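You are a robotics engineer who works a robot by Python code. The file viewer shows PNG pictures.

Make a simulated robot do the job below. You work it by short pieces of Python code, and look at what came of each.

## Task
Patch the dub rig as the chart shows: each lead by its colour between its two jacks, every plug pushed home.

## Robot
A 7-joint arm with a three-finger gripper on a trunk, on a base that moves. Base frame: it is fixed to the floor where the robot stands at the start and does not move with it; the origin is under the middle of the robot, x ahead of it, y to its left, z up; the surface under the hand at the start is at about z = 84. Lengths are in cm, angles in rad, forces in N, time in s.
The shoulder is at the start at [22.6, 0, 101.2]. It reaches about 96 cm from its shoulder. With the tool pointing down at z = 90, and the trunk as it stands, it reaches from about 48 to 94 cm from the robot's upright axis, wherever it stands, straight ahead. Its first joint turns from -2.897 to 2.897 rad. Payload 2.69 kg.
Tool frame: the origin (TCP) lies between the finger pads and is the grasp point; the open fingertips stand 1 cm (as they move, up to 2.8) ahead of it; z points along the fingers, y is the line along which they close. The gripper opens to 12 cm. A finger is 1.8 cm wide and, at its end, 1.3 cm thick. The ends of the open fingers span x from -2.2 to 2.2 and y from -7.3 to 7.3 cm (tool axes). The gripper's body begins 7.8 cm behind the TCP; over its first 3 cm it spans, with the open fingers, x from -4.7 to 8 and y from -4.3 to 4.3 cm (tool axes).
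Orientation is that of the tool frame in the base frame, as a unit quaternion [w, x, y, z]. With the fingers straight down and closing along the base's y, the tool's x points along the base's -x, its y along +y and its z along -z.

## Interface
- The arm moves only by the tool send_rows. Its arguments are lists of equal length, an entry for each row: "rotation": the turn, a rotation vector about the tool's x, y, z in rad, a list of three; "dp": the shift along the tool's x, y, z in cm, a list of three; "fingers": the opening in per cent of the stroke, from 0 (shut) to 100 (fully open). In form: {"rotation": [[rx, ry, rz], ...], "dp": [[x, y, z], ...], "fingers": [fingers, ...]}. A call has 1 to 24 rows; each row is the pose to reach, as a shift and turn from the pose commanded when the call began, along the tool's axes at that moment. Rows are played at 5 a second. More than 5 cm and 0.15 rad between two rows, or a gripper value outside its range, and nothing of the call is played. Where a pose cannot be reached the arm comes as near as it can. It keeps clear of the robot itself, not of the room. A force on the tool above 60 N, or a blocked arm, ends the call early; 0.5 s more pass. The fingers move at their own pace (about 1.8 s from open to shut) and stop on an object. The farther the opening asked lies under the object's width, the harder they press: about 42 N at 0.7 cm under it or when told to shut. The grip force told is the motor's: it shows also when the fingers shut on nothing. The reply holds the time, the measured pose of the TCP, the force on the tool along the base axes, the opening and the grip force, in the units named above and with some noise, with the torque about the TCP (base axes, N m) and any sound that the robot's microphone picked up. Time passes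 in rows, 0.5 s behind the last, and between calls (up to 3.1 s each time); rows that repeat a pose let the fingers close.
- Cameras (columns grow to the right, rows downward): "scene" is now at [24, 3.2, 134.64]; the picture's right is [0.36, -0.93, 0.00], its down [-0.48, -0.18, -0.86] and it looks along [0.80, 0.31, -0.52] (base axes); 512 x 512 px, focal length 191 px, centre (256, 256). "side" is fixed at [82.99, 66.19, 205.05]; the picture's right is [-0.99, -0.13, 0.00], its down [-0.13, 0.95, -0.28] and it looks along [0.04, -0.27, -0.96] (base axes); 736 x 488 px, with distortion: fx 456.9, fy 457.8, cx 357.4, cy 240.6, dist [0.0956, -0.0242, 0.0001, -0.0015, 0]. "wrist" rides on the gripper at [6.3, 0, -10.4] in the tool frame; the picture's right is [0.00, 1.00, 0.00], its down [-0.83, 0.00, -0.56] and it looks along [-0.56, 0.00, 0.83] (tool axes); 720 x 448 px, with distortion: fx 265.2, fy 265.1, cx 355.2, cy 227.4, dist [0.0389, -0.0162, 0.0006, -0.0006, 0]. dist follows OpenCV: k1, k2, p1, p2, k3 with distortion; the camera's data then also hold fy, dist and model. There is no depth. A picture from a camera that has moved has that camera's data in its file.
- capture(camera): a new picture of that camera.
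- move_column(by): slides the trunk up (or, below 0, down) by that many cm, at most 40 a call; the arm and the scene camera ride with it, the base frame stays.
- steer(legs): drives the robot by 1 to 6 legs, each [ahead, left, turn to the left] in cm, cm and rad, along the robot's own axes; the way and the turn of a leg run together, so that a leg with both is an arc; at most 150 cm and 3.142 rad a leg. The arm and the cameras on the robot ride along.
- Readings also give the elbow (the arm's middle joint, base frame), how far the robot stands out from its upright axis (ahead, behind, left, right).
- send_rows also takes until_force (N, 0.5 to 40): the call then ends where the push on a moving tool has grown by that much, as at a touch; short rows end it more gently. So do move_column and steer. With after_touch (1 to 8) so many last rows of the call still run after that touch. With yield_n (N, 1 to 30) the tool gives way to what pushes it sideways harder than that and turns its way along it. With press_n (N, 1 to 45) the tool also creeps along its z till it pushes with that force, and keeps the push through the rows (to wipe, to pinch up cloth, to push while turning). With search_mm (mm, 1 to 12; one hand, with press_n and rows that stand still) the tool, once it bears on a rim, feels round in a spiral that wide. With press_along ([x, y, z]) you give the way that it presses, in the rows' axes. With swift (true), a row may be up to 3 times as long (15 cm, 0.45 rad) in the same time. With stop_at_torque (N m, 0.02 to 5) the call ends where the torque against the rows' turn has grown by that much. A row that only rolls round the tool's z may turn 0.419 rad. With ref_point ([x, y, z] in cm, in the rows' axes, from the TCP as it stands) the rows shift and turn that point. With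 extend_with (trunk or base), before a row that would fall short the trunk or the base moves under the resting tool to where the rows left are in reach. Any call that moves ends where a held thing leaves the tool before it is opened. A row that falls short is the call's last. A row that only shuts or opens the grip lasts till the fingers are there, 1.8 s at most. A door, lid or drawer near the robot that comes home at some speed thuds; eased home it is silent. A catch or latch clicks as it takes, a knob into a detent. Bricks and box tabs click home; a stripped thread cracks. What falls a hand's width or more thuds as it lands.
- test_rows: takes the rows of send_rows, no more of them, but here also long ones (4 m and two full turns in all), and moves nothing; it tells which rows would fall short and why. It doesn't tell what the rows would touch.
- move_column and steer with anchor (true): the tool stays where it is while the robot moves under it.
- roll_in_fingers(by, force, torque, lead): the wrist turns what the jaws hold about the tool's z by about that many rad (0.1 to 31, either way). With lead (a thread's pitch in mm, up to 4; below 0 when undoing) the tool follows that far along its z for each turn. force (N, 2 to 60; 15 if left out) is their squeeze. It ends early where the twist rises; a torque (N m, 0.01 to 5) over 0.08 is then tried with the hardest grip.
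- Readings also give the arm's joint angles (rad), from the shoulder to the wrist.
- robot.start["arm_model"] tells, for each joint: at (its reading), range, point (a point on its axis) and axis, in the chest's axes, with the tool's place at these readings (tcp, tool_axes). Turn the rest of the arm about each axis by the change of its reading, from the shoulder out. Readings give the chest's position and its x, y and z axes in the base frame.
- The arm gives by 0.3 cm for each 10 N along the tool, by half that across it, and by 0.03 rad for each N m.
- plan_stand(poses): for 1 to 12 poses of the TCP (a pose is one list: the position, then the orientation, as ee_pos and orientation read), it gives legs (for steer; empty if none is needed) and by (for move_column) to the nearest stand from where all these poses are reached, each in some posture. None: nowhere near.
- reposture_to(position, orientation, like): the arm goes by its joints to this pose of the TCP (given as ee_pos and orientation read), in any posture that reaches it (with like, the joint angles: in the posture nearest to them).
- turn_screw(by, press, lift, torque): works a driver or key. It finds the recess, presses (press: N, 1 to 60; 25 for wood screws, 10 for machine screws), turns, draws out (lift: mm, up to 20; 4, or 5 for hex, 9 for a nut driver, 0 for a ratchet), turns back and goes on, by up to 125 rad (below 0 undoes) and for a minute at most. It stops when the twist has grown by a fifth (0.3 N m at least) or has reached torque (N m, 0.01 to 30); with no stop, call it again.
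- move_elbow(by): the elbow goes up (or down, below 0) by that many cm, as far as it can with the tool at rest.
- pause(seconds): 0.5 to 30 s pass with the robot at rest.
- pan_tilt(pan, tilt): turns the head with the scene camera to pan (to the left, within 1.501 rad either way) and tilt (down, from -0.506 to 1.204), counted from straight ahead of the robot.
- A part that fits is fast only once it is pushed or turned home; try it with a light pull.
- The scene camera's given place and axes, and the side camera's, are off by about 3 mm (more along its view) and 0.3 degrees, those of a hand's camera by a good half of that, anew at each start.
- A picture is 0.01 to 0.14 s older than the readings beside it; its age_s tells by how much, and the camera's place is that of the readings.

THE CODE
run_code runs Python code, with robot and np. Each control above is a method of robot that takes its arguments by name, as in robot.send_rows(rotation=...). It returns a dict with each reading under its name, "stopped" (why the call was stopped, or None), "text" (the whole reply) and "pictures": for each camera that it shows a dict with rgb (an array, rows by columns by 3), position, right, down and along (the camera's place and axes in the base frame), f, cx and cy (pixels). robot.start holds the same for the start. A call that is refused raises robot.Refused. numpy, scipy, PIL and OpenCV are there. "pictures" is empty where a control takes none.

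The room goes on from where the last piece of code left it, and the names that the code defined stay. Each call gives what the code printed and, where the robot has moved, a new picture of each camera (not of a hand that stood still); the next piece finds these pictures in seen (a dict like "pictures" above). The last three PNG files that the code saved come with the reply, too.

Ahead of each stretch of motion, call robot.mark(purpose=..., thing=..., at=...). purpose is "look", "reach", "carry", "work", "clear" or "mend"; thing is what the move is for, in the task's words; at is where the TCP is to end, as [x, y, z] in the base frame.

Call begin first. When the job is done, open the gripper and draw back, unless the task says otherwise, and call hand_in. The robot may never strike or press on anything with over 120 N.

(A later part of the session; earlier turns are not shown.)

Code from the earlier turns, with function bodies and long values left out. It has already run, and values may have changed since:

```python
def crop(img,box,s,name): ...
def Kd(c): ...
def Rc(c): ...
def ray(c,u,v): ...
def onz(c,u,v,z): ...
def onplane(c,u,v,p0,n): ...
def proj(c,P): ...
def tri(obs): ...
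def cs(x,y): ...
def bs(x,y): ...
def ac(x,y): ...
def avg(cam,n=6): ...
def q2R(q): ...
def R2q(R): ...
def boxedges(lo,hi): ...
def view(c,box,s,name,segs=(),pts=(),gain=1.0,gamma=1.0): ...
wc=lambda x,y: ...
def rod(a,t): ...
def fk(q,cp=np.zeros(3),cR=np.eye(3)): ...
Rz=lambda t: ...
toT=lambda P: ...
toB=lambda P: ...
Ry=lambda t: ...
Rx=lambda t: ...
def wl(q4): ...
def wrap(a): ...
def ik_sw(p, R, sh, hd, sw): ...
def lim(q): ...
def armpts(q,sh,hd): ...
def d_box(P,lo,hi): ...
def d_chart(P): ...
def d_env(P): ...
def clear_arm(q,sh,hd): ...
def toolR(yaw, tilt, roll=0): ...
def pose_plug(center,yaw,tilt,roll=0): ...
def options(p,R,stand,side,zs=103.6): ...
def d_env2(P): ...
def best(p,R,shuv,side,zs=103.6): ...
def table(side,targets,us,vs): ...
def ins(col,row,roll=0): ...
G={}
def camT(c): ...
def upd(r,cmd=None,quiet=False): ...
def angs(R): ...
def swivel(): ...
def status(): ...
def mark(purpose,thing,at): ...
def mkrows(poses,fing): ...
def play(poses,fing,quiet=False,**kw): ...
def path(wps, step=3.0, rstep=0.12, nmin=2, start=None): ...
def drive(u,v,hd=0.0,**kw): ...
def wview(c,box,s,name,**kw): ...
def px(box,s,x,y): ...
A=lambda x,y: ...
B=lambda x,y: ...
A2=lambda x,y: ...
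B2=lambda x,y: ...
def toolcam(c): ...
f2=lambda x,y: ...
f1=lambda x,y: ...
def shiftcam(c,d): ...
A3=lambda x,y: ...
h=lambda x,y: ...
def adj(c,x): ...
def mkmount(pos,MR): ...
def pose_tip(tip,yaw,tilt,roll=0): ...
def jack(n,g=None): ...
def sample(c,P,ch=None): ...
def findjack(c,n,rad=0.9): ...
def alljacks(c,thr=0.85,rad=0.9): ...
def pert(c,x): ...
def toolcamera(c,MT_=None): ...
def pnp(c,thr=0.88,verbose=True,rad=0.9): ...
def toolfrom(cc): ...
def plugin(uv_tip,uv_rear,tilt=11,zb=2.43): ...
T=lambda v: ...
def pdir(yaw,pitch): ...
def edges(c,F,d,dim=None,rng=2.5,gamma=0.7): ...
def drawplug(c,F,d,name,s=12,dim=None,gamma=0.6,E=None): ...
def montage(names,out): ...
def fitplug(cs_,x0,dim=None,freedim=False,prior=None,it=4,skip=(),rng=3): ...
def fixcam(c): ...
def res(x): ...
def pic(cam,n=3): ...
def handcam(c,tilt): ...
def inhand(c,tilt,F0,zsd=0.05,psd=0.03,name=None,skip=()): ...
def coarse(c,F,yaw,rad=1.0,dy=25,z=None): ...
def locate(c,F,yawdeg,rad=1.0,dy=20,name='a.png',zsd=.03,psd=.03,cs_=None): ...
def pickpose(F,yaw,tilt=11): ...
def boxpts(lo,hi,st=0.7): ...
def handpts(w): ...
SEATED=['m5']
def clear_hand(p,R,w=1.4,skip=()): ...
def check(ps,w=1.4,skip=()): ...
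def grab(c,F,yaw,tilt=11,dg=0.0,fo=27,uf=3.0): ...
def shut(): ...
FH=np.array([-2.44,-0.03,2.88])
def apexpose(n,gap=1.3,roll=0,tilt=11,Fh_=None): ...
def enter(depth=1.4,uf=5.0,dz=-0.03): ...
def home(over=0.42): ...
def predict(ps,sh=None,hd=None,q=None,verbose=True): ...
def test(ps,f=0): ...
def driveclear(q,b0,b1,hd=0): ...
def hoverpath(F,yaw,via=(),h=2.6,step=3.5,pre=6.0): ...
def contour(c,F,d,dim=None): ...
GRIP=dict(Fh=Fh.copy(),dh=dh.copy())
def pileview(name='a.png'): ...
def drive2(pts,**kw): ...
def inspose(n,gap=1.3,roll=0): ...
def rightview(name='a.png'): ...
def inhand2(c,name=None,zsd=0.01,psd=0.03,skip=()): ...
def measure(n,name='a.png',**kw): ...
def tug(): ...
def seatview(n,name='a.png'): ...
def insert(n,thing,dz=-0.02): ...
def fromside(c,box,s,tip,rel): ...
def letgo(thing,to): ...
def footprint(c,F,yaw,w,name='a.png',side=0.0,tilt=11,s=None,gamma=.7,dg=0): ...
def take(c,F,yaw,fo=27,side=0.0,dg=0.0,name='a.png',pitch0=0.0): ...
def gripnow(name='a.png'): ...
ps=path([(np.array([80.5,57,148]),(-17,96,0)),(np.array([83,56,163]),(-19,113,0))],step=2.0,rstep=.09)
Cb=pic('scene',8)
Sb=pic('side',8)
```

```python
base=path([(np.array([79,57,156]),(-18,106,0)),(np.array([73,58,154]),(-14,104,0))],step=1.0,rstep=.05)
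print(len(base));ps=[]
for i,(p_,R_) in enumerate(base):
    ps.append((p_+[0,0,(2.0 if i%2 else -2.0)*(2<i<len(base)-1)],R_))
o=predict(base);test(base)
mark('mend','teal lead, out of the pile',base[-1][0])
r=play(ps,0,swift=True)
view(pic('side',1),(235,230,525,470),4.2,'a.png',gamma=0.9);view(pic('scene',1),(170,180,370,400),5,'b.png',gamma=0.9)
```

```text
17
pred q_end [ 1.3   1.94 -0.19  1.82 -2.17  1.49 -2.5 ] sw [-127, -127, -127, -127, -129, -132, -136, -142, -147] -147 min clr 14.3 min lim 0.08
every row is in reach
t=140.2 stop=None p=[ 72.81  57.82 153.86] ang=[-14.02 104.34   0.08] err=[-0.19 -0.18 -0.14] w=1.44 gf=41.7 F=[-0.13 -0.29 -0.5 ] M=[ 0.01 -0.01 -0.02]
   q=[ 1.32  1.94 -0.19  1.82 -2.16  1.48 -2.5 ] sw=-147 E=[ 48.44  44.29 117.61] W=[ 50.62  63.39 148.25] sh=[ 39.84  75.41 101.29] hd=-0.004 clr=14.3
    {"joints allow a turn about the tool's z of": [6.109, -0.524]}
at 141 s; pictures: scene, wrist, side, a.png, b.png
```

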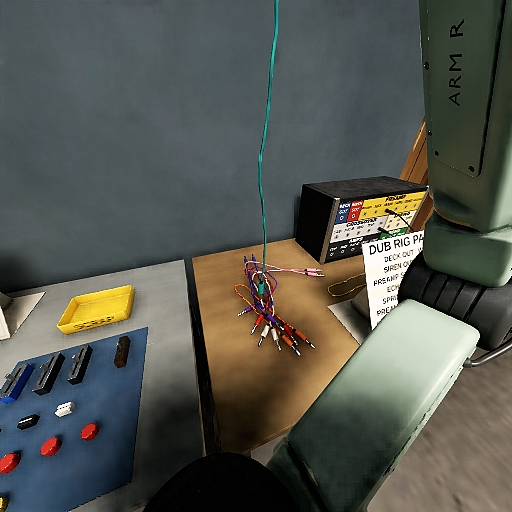

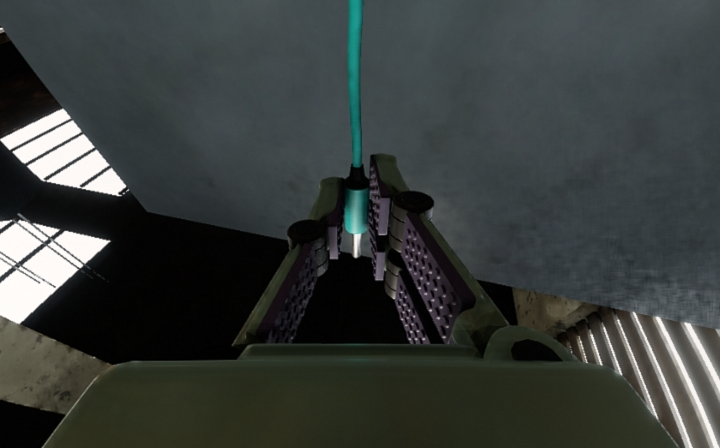

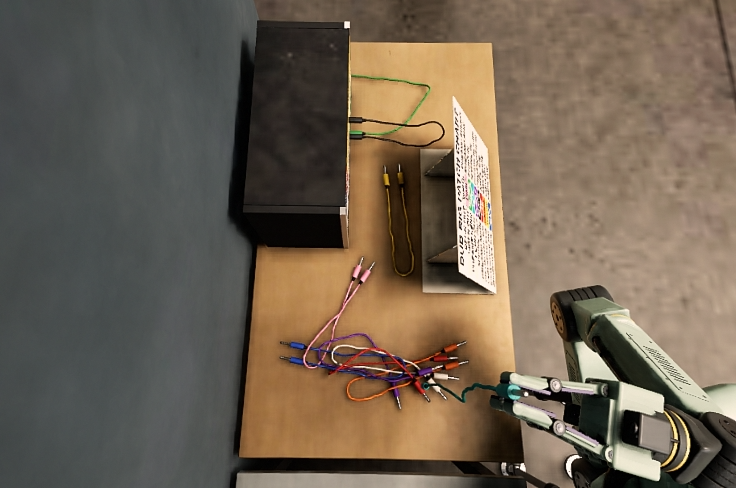

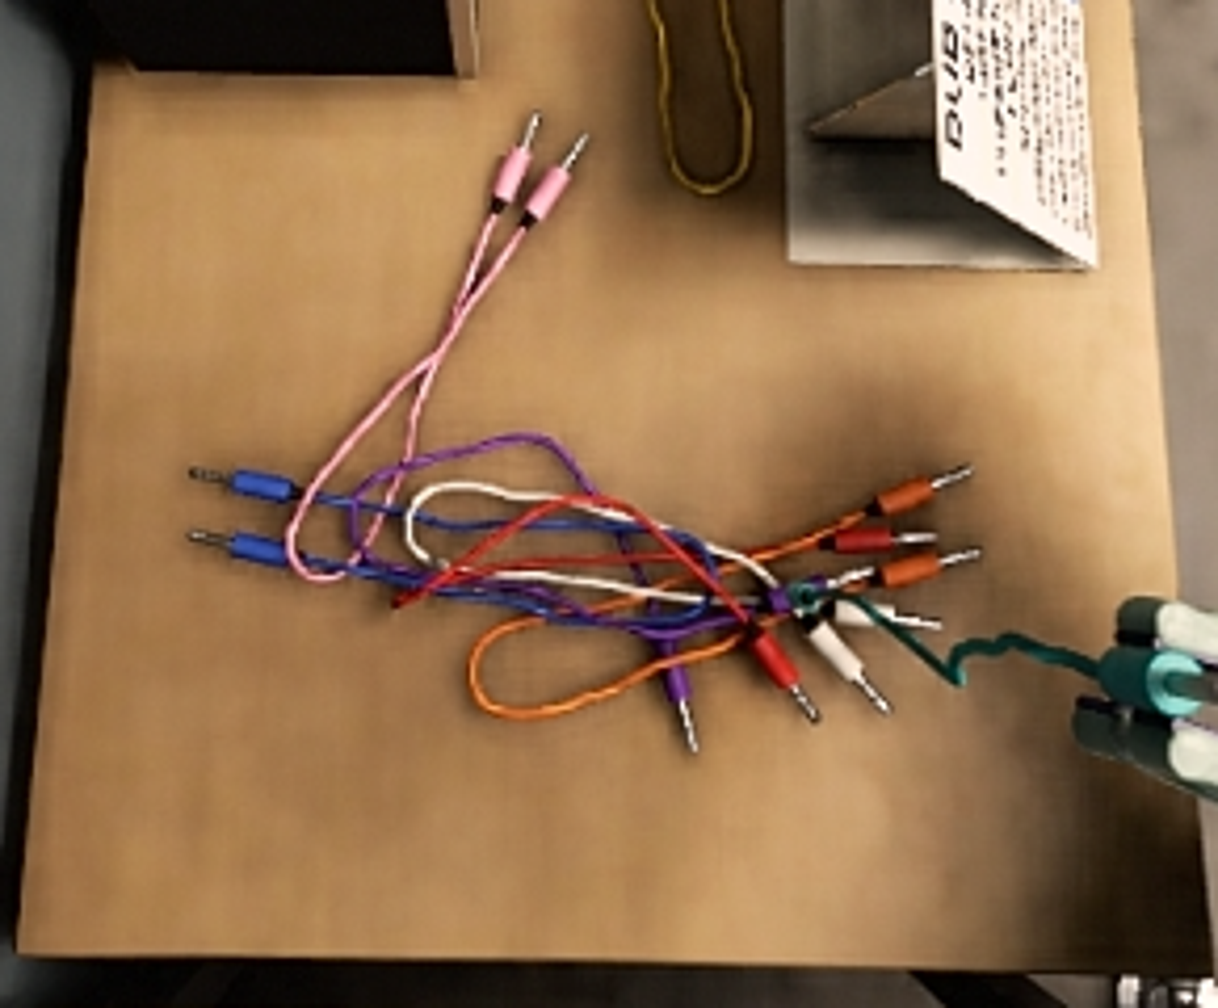

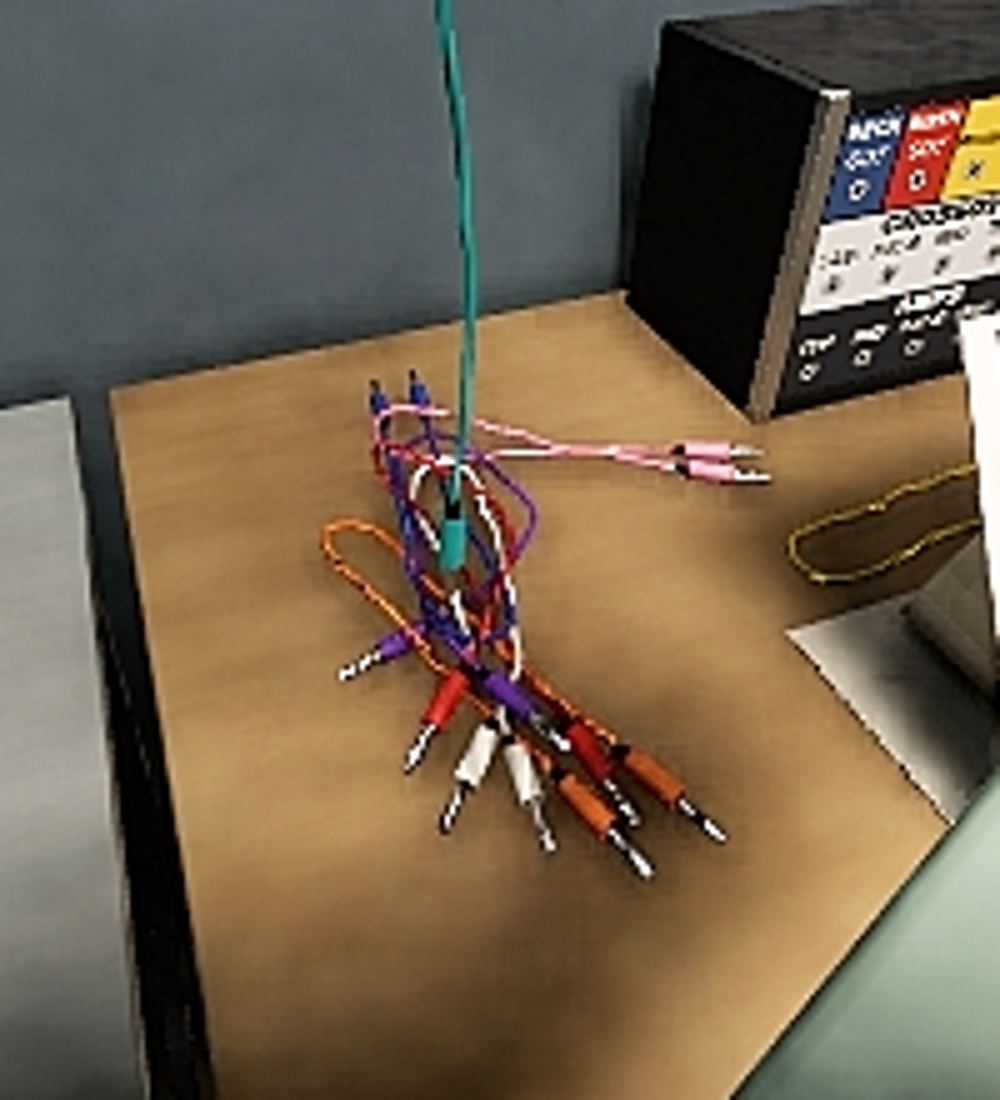

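```python
ps=path([(np.array([82,56,164]),(-19,114,0))],step=1.6,rstep=.05)
o=predict(ps);test(ps)
mark('carry','teal lead, to the rig',(75,-33,164))
r=play(ps,0)
driveclear(G['q'],G['base'],(10,18))
r=drive2([(10,18),(11,-14)])
c1=pic('scene',1);view(c1,(200,180,340,330),6,'a.png');view(pic('side',1),(325,0,505,200),5,'b.png',gamma=0.8)
```

```text
pred q_end [ 1.15  2.1  -0.4   1.44 -2.43  1.17 -2.55] sw [-145, -144, -141, -138, -136, -135, -133, -132, -130, -129, -129] -129 min clr 14.3 min lim 0.07
every row is in reach
t=145.2 stop=None p=[ 81.81  56.12 163.89] ang=[-18.82 114.15   0.25] err=[-0.19  0.12 -0.11] w=1.44 gf=41.5 F=[ 0.69  0.72 -0.5 ] M=[-0.02 -0.01  0.  ]
   q=[ 1.17  2.1  -0.4   1.45 -2.42  1.16 -2.54] sw=-128 E=[ 52.7   48.68 121.97] W=[ 61.59  62.76 154.09] sh=[ 39.94  75.28 101.05] hd=-0.004 clr=14.1
    {"joints allow a turn about the tool's z of": [5.934, 0.0]}
drive clearance arm/hand [14.01 40.02]
t=153.3 stop=None p=[ 75.46 -32.91 163.71] ang=[-18.36 114.25   0.35] err=[0. 0. 0.] w=1.44 gf=41.4 F=[-0.74 -0.31 -0.8 ] M=[-0.02  0.   -0.01]
   q=[ 1.17  2.1  -0.4   1.45 -2.41  1.16 -2.54] sw=-128 E=[ 46.34 -40.27 122.06] W=[ 55.16 -26.1  154.16] sh=[ 33.52 -13.74 101.08] hd=0.001 clr=18.1
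at 154 s; pictures: scene, wrist, side, a.png, b.png
```

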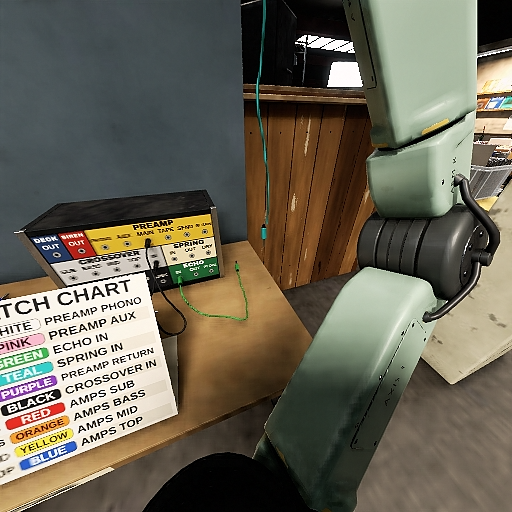

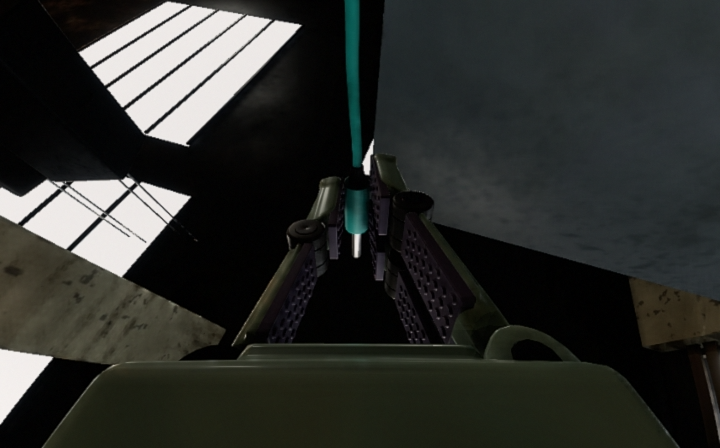

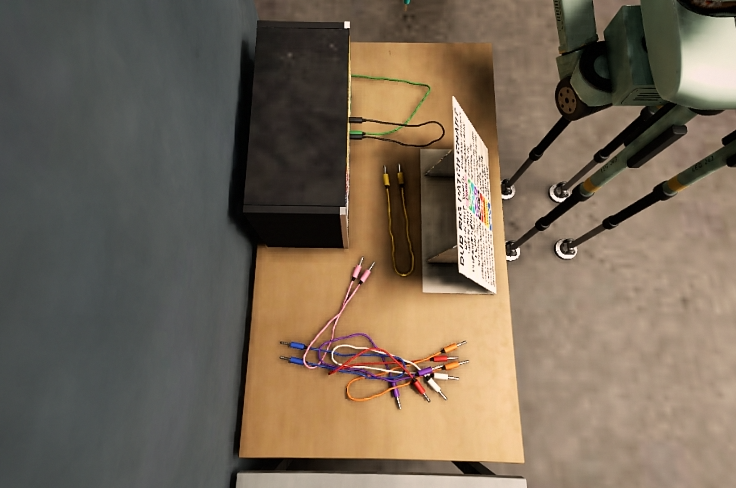

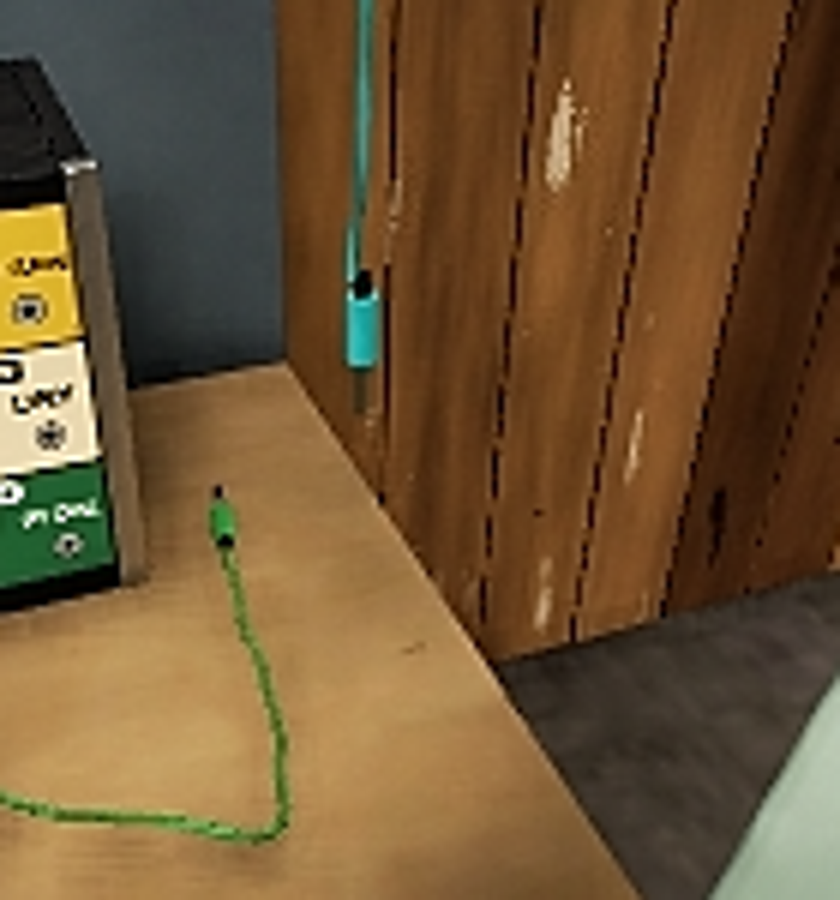

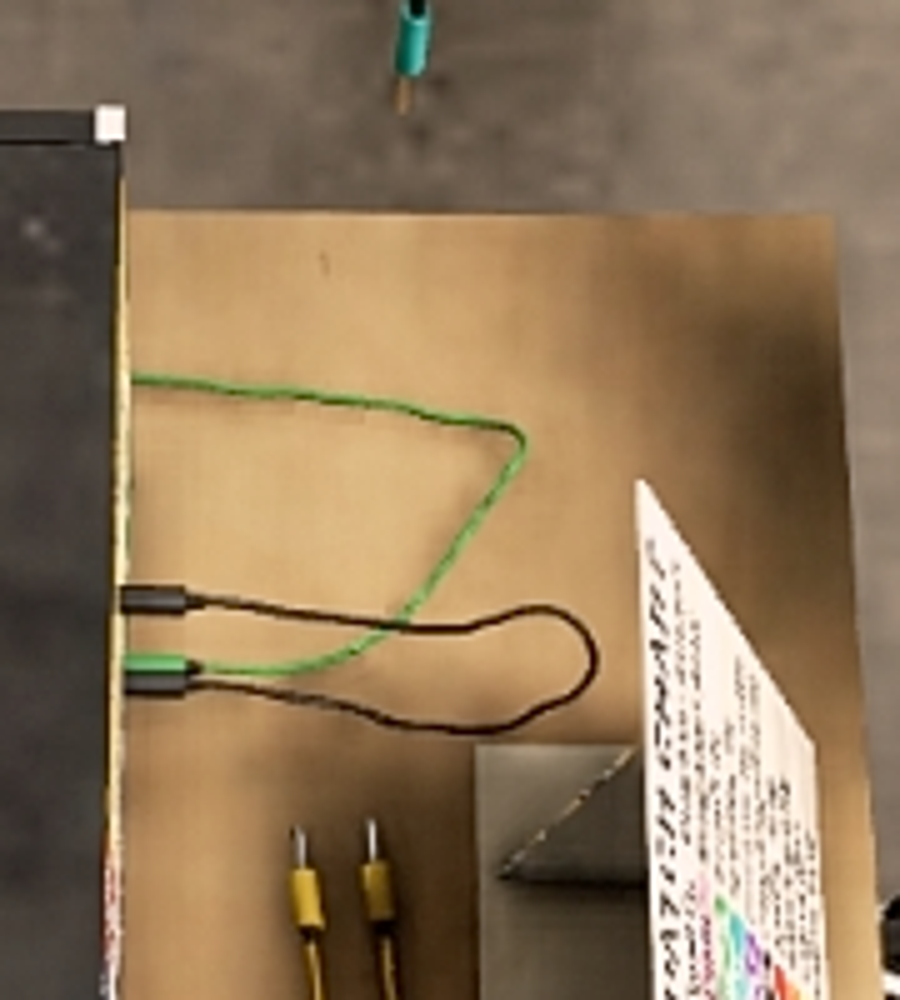

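```python
pt,at=inspose('b7',gap=1.7,roll=-8);print(pt,at)
ps=path([(np.array([75,-33,151]),(-13,101,0)),(np.array([71.5,-33,137]),(-7,81,0)),(np.array([70,-31,123]),(3,58,0))],step=2.6,rstep=.1)
o=predict(ps);test(ps)
mark('carry','teal lead, first plug to ECHO OUT',pt)
r=play(ps,0)
view(pic('side',1),(325,0,505,200),5,'a.png',gamma=0.8);view(pic('scene',1),(120,160,340,400),4.5,'b.png',gamma=0.9)
```

```text
[ 85.84 -14.87  90.78] (0, 11.739447611198104, -8)
pred q_end [ 1.32  1.55 -0.32  2.09 -1.61  1.87 -2.56] sw [-130, -134, -139, -143, -148, -148] -148 min clr 15.2 min lim 0.09
every row is in reach
t=161.7 stop=None p=[ 69.98 -30.93 123.23] ang=[ 2.38 58.12 -0.01] err=[-0.02  0.07  0.23] w=1.44 gf=41.8 F=[ 1.08 -0.23  0.3 ] M=[-0.01  0.    0.  ]
   q=[ 1.48  1.63 -0.41  2.08 -1.51  1.7  -2.56] sw=-136 E=[ 38.25 -49.02 106.19] W=[ 50.03 -31.68 135.67] sh=[ 33.45 -13.56 100.94] hd=0.001 clr=18.0
    {"joints allow a turn about the tool's z of": [5.585, -0.349]}
at 162 s; pictures: scene, wrist, side, a.png, b.png
```

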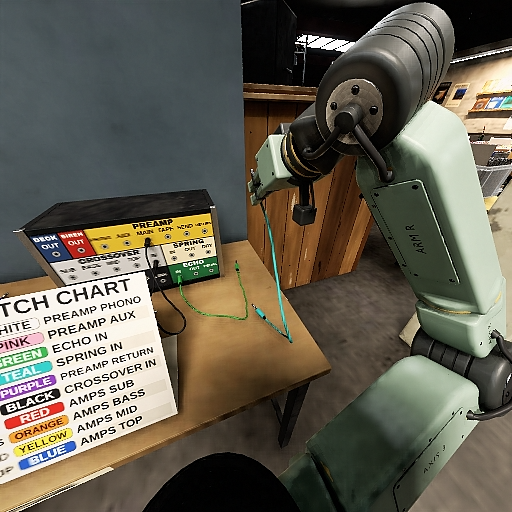

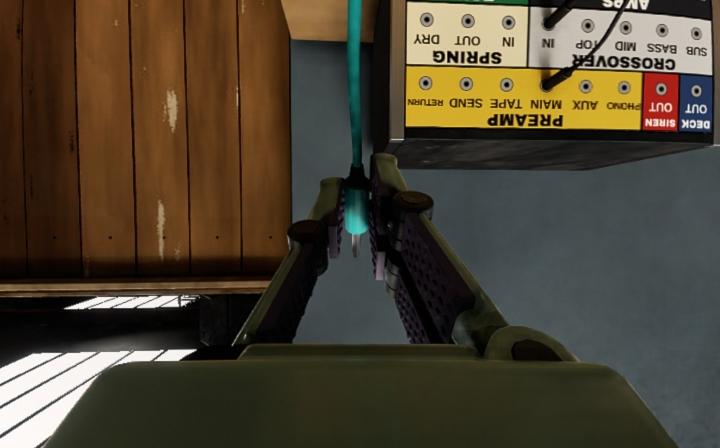

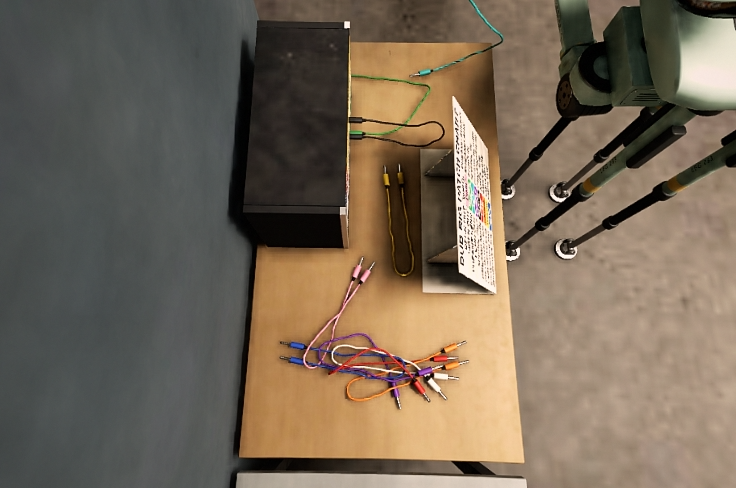

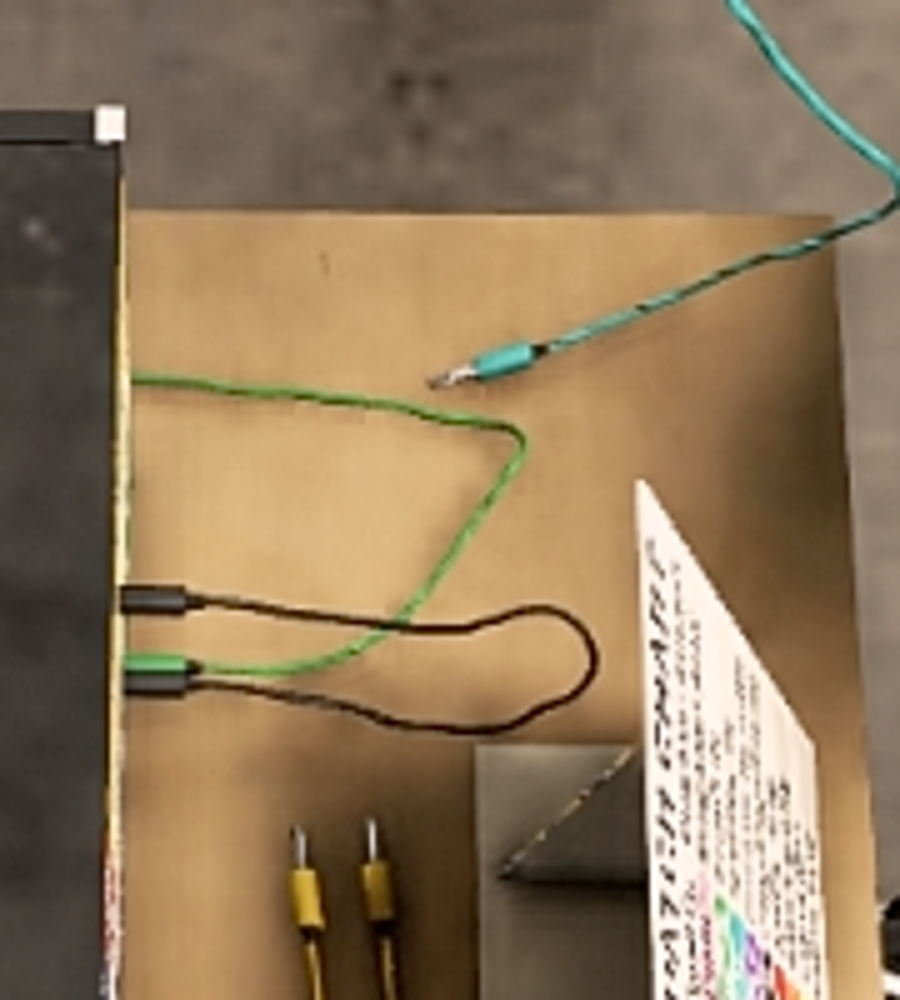

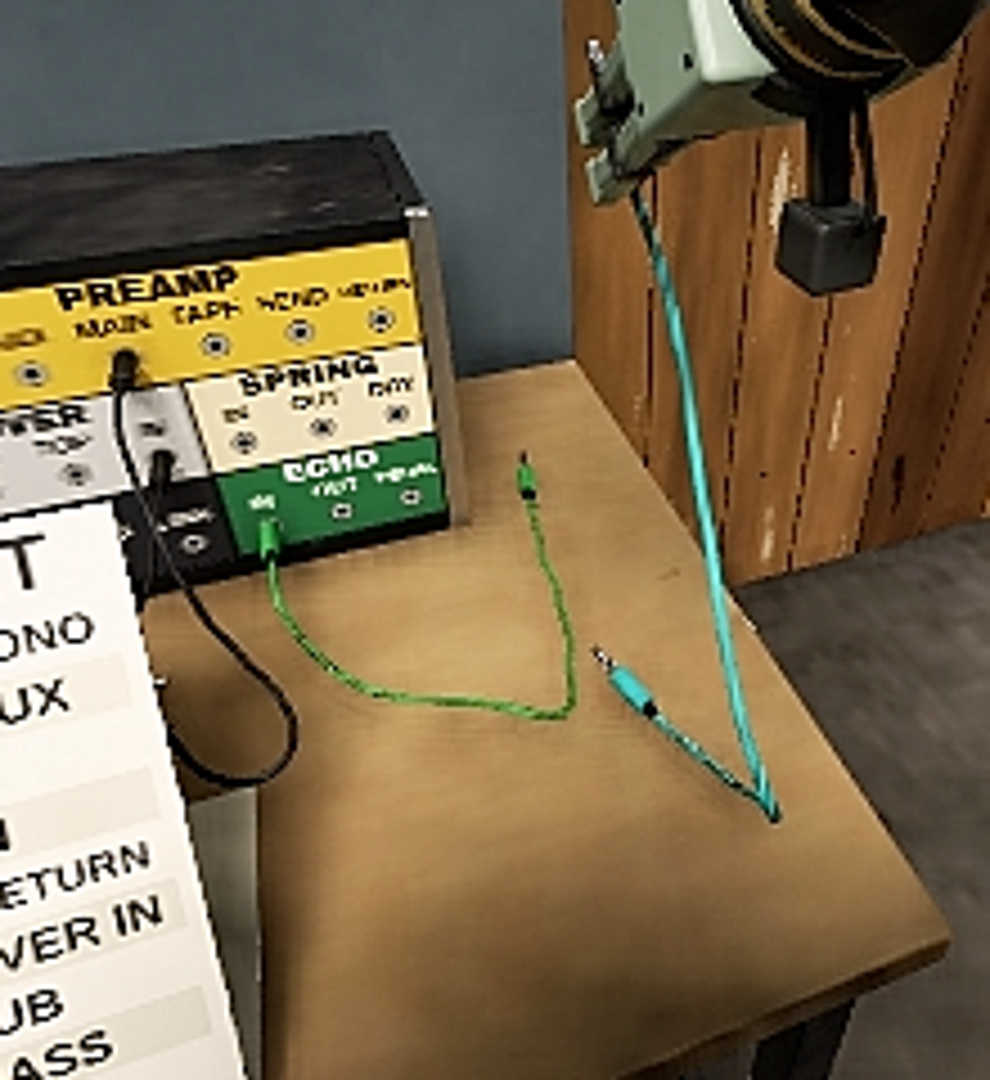

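```python
ps=path([(np.array([70.5,-22,111]),(12,38,0)),(np.array([74,-15.5,101]),(10,22,-4)),(np.array([81,-14.6,93.5]),(2,14,-7)),(pt,at)],step=2.7,rstep=.1)
check(ps);o=predict(ps);test(ps)
r=play(ps,0)
m=measure('b7',skip=('bs',))
view(pic('side',1),(325,0,505,200),5,'b.png',gamma=0.8)
```

```text
n 18 {'rig': (4.8, 17), 'chart': (5.6, 10), 'b6': (3.0, 17), 'wrist-chart': 13.1}
pred q_end [ 0.99  1.58 -1.25  1.83 -1.54  1.64 -2.28] sw [-136, -128, -116, -106, -101, -101] -101 min clr 6.7 min lim 0.23
every row is in reach
t=166.4 stop=None p=[ 86.01 -14.69  90.86] ang=[-0.06 11.68 -8.43] err=[0.18 0.19 0.08] w=1.44 gf=41.9 F=[ 0.67 -0.28  1.2 ] M=[ 0.02  0.02 -0.03]
   q=[ 1.    1.62 -1.29  1.83 -1.51  1.59 -2.28] sw=-98 E=[ 55.95 -42.   104.01] W=[ 81.26 -18.01 113.63] sh=[ 33.57 -13.69 101.41] hd=0.001 clr=6.4
    {"joints allow a turn about the tool's z of": [5.411, -0.698]}
pnp ['b2', 'b3', 'b4', 'b5', 'b7', 'm4'] corr [ 0.1  -0.07  0.02] [ 0.02 -0.1  -0.09] rms px 0.07
in hand: F [-2.51 -0.03  2.89] yaw,pitch [-0.47 -1.04] was [-2.52 -0.04  2.89] [-0.58 -0.74] rms 0.26
tool [ 85.95 -14.66  90.76] [ 0.37 11.97 -8.45] jack-apex [ 1.59 -0.28  0.01] plug yaw,pitch [-0.08 -0.14]
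at 166 s; pictures: scene, wrist, side, a.png, b.png
```

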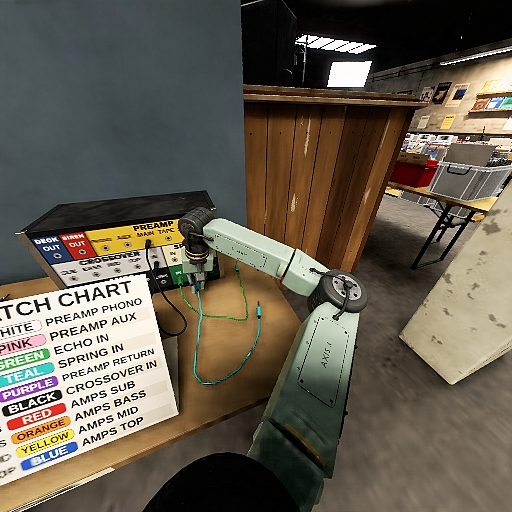

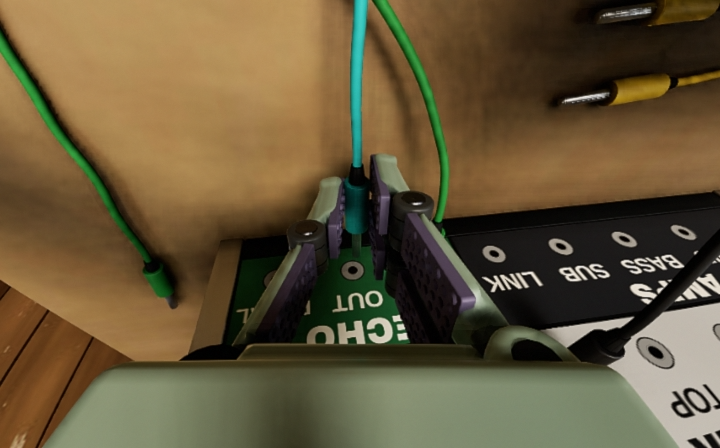

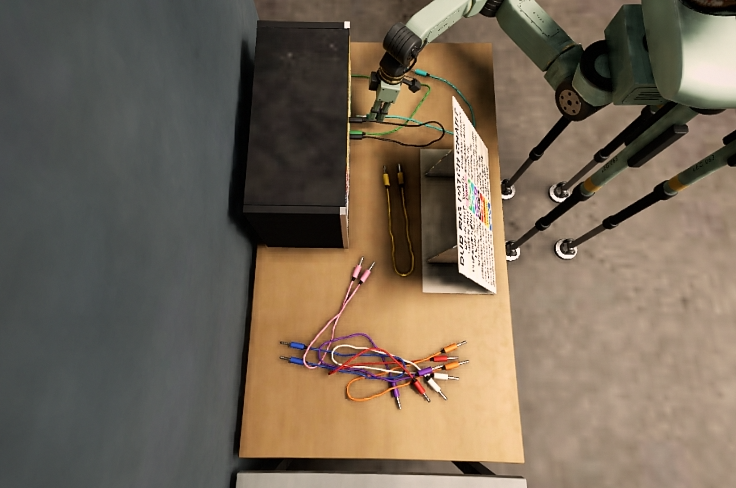

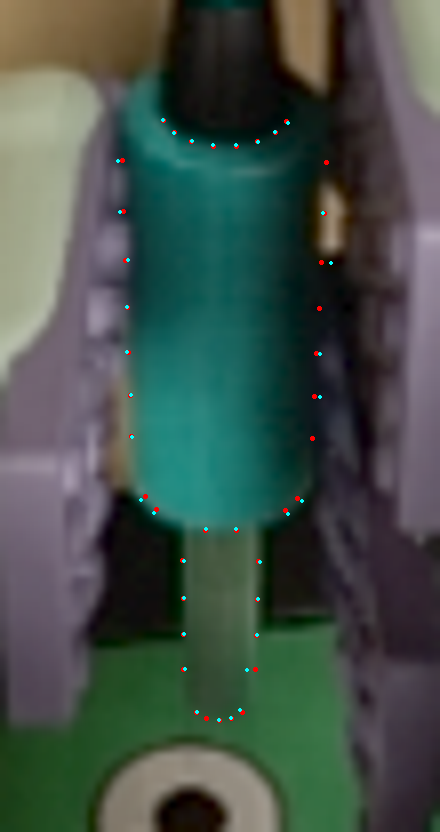

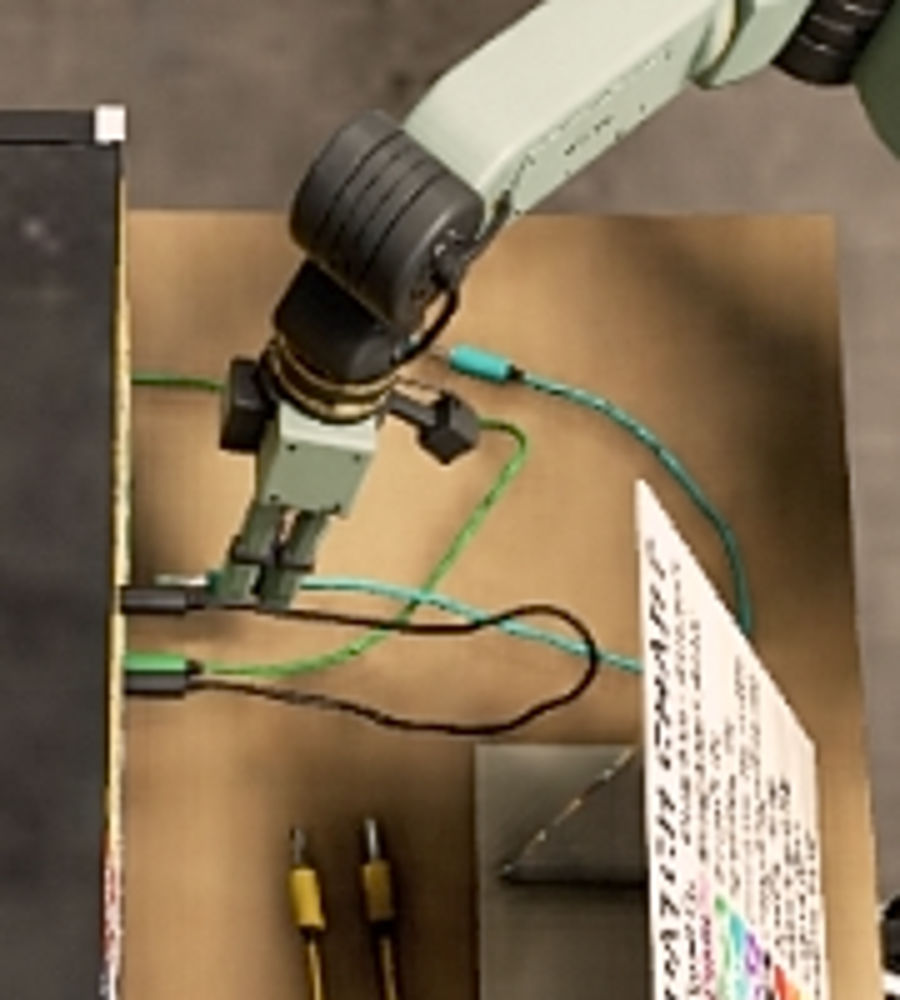

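```python
print(insert('b7','teal lead, first plug into ECHO OUT'))
Sx=pic('side',4);Cx=pic('scene',4);box=(370,30,490,150);view(Sx,box,8,'b.png',gamma=0.8)
```

```text
enter: stopped stopped in row 10: the force on the tool changed by as much as was asked; the commanded pose now lies on the row's line, as far along as the tool got depth 1.16 F [-1.22  0.75 -0.7 ] M [-0.01  0.12  0.03] None
home: stopped None short -0.09 F [-12.93  -1.17  -1.6 ] M [-0.01  0.29  0.04] heard snap
tug: F [ 1.61  0.81 -0.8 ] moved -0.03 None
barrel front - jack [ 0.04 -0.01  0.04]
True
at 172 s; pictures: scene, wrist, side, a.png, b.png
```

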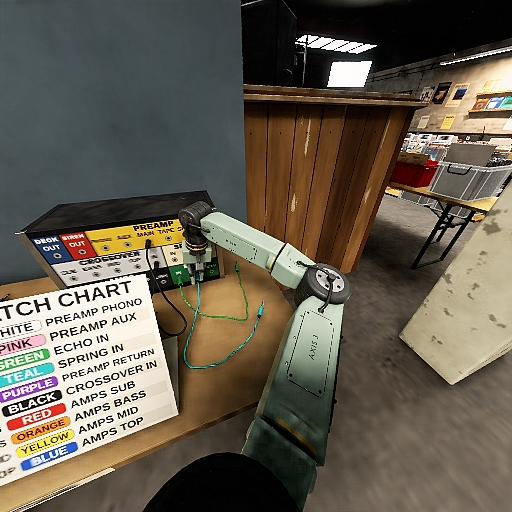

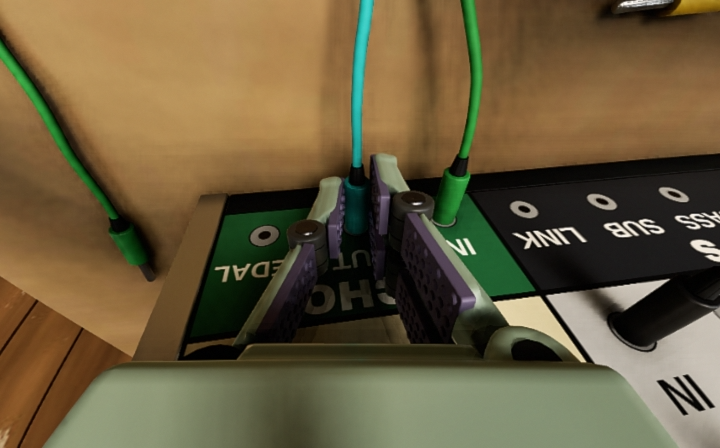

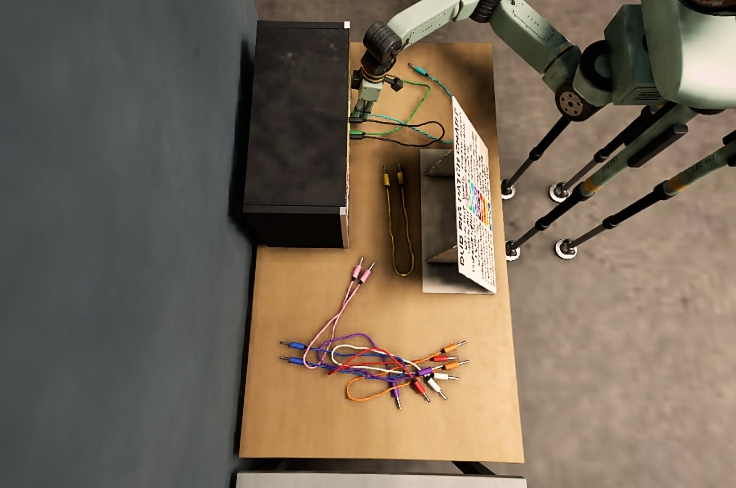

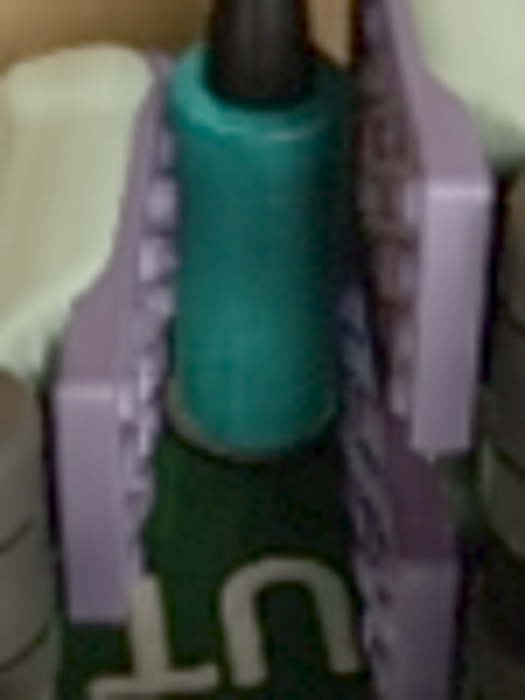

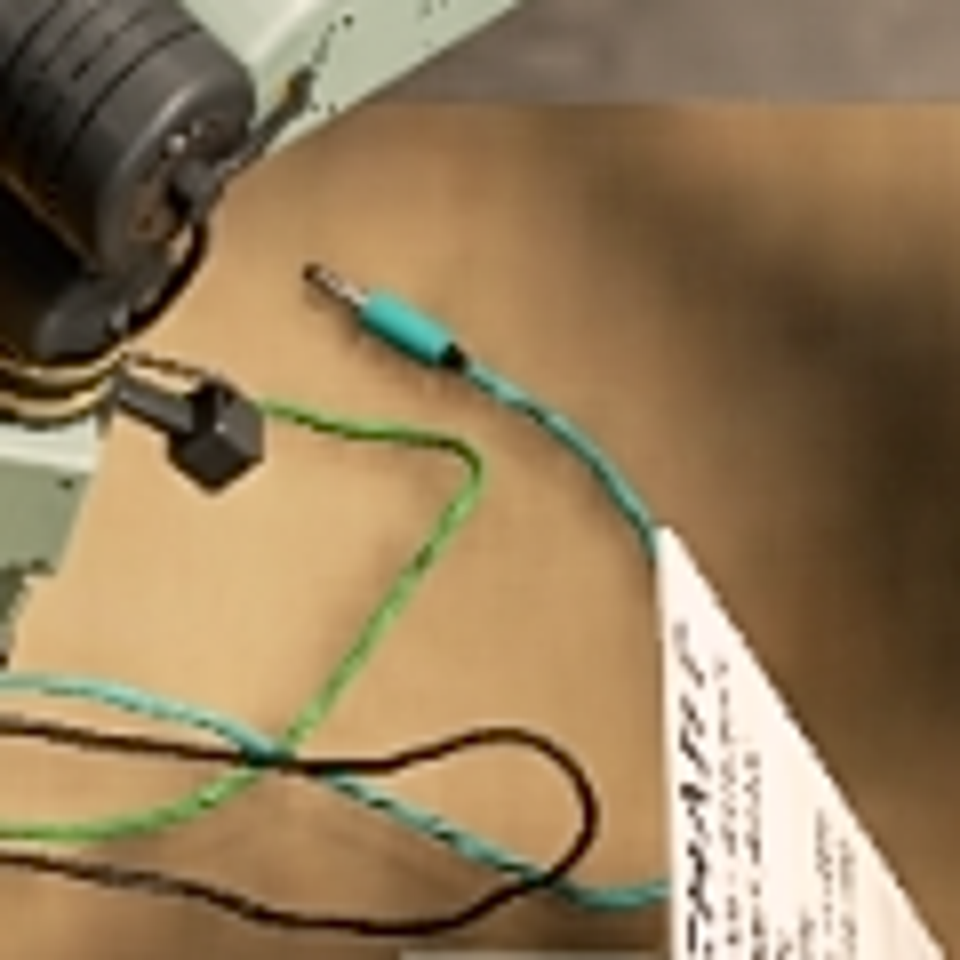

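```python
enter.__defaults__=(1.1,7.0,-0.03)
def insert(n,thing,dz=-0.02):
    mark('work',thing,G['pc']+G['m']+[3.0,0,0])
    ok=False
    if enter(dz=dz)>0.7:
        h_,sh_=home()
        if h_: tug();ok=True
    seatview(n)
    if ok: SEATED.append(n)
    return ok
F,yaw=fromside(Sx,box,8,(305,268),(468,367));print(F,yaw)
p=G['pc'].copy();a0=angs(G['Rc'])
ps,pg=hoverpath(F,yaw,[(p+[-1.0,-0.3,2.0],a0),(np.array([82,-22,96.5]),(yaw*.5,11,-3))],step=3.0,pre=4)
check(ps,3.2);o=predict(ps+[pickpose(F,yaw)]);test(ps,27)
letgo('teal lead, first plug',p+[-1,-.3,2])
mark('reach','teal lead, second plug',pg)
r=play(ps,27)
Wh=pic('wrist',3);F,yaw=locate(Wh,F,yaw,rad=1.5,psd=.1,zsd=.005);footprint(Wh,F,yaw,3.2,'b.png')
```

```text
[ 74.21 -33.    84.66] -34.60364739788818
n 13 {'rig': (0.7, 0), 'b6': (2.3, 0), 'b7': (1.0, 0), 'wrist-chart': 19.0}
pred q_end [ 1.52  1.62 -1.34  2.21 -1.58  1.67 -1.85] sw [-98, -96, -93, -93, -93, -93, -93] -93 min clr 2.6 min lim 0.25
every row is in reach
t=175.7 stop=None p=[ 71.77 -31.29  89.9 ] ang=[-35.01  11.33   0.35] err=[ 0.11 -0.06  0.17] w=3.26 gf=0.0 F=[ 0.4  -0.85 -0.3 ] M=[-0.   -0.03  0.02]
   q=[ 1.52  1.72 -1.3   2.19 -1.49  1.65 -1.85] sw=-89 E=[ 38.69 -49.01 107.46] W=[ 68.02 -28.59 113.06] sh=[ 33.53 -13.74 101.33] hd=0.001 clr=16.3
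    {"joints allow a turn about the tool's z of": [4.712, -1.047]}
plug F [ 74.21 -32.98  84.66] yaw,pitch [-34.5   -0.37] rms 0.23
at 176 s; pictures: scene, wrist, side, a.png, b.png
```

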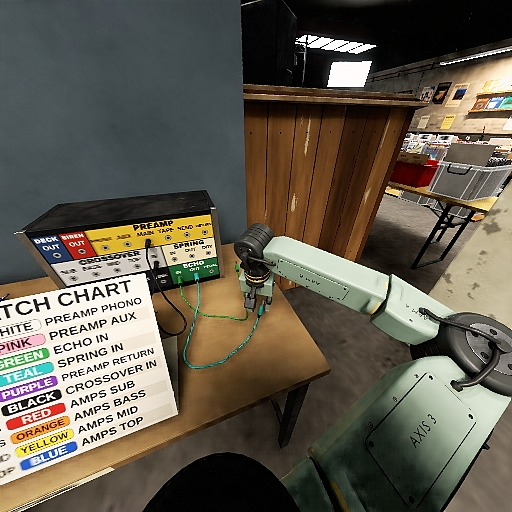

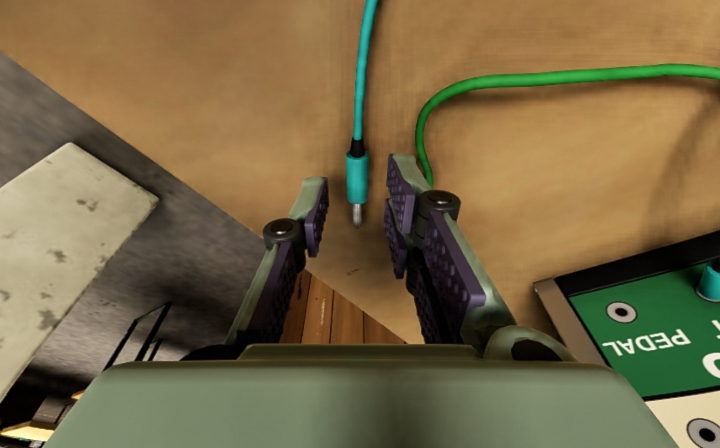

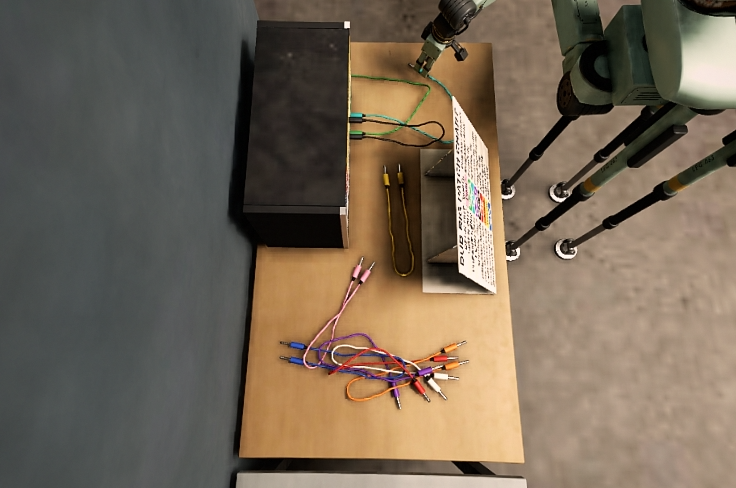

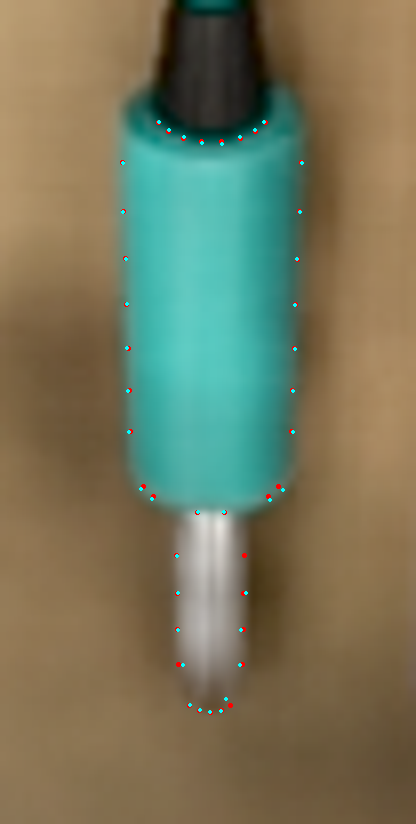

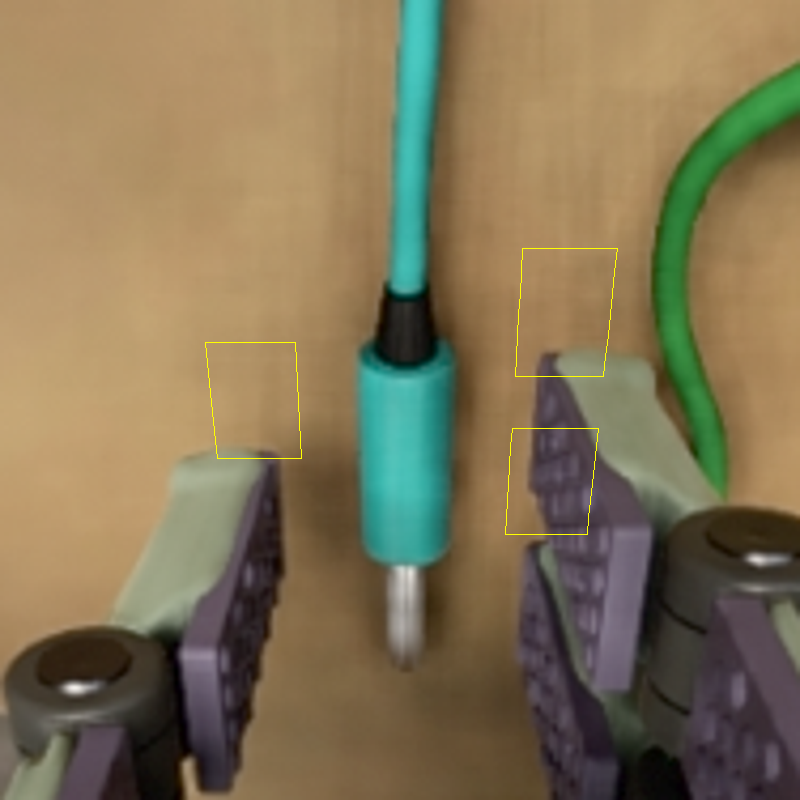

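```python
if take(Wh,F,yaw,dg=0.06,name='c.png'):
    pt,at=inspose('m6',gap=1.7,roll=-10);p=G['pc'].copy();a0=angs(G['Rc'])
    ps=path([(p+[0.2,0.2,3],a0),(np.array([77,-22,97]),(-18,11,-5)),(pt+[-2.2,-1.2,0.2],(-2,at[1],-10)),(pt,at)],step=2.8)
    check(ps);o=predict(ps)
    mark('carry','teal lead, second plug to SPRING IN',pt)
    r=play(ps,0)
    m=measure('m6',skip=('bs',))
```

```text
delta [-0.07  0.05 -2.78]
touch [ 71.61 -31.23  87.16] [-0.1   0.01  0.9 ]
t=179.8 stop=None p=[ 71.66 -31.14  87.04] ang=[-34.93  10.71  -0.2 ] err=[0.05 0.09 0.01] w=1.42 gf=41.4 F=[ 1.68 -0.3   2.3 ] M=[ 0.    0.01 -0.01]
   q=[ 1.53  1.68 -1.36  2.21 -1.54  1.62 -1.84] sw=-90 E=[ 38.56 -49.26 105.94] W=[ 68.04 -28.75 110.3 ] sh=[ 33.51 -13.73 101.33] hd=0.001 clr=16.4
    {"joints allow a turn about the tool's z of": [4.712, -1.047]}
in hand: F [-2.68 -0.03  2.93] yaw,pitch [-0.44  0.19] dz 0.0 rms 0.24
n 13 {'rig': (4.8, 12), 'chart': (5.3, 10), 'm5': (3.1, 12), 't5': (3.9, 12), 'wrist-chart': 16.2}
pred q_end [ 0.9   1.83 -1.26  1.73 -1.3   1.57 -2.22] sw [-90, -90, -90, -90, -90, -90, -90] -90 min clr 9.1 min lim 0.33
t=182.9 stop=None p=[85.79 -9.17 98.94] ang=[ 0.07 10.39 -9.65] err=[ 0.08  0.21 -0.08] w=1.42 gf=42.4 F=[ 0.1  -0.01 -0.2 ] M=[ 0.01 -0.01  0.02]
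   q=[ 0.88  1.79 -1.23  1.73 -1.33  1.62 -2.21] sw=-93 E=[ 58.3  -38.46 110.45] W=[ 81.46 -13.08 121.78] sh=[ 33.52 -13.75 101.33] hd=0.001 clr=9.0
    {"joints allow a turn about the tool's z of": [5.236, -0.698]}
pnp ['b1', 'b2', 'b3', 'b8', 'm1', 'm2', 'm3', 'm4', 'm6', 'm8', 't3'] corr [ 0.02  0.05 -0.07] [-0.13 -0.16 -0.13] rms px 0.08
in hand: F [-2.66 -0.04  2.92] yaw,pitch [-0.63 -0.21] was [-2.68 -0.03  2.93] [-0.44  0.19] rms 0.22
tool [85.66 -9.05 98.81] [ 0.59 10.72 -9.83] jack-apex [ 1.77 -0.36  0.25] plug yaw,pitch [ 0.05 -0.59]
at 183 s; pictures: scene, wrist, side, c.png, a.png
```

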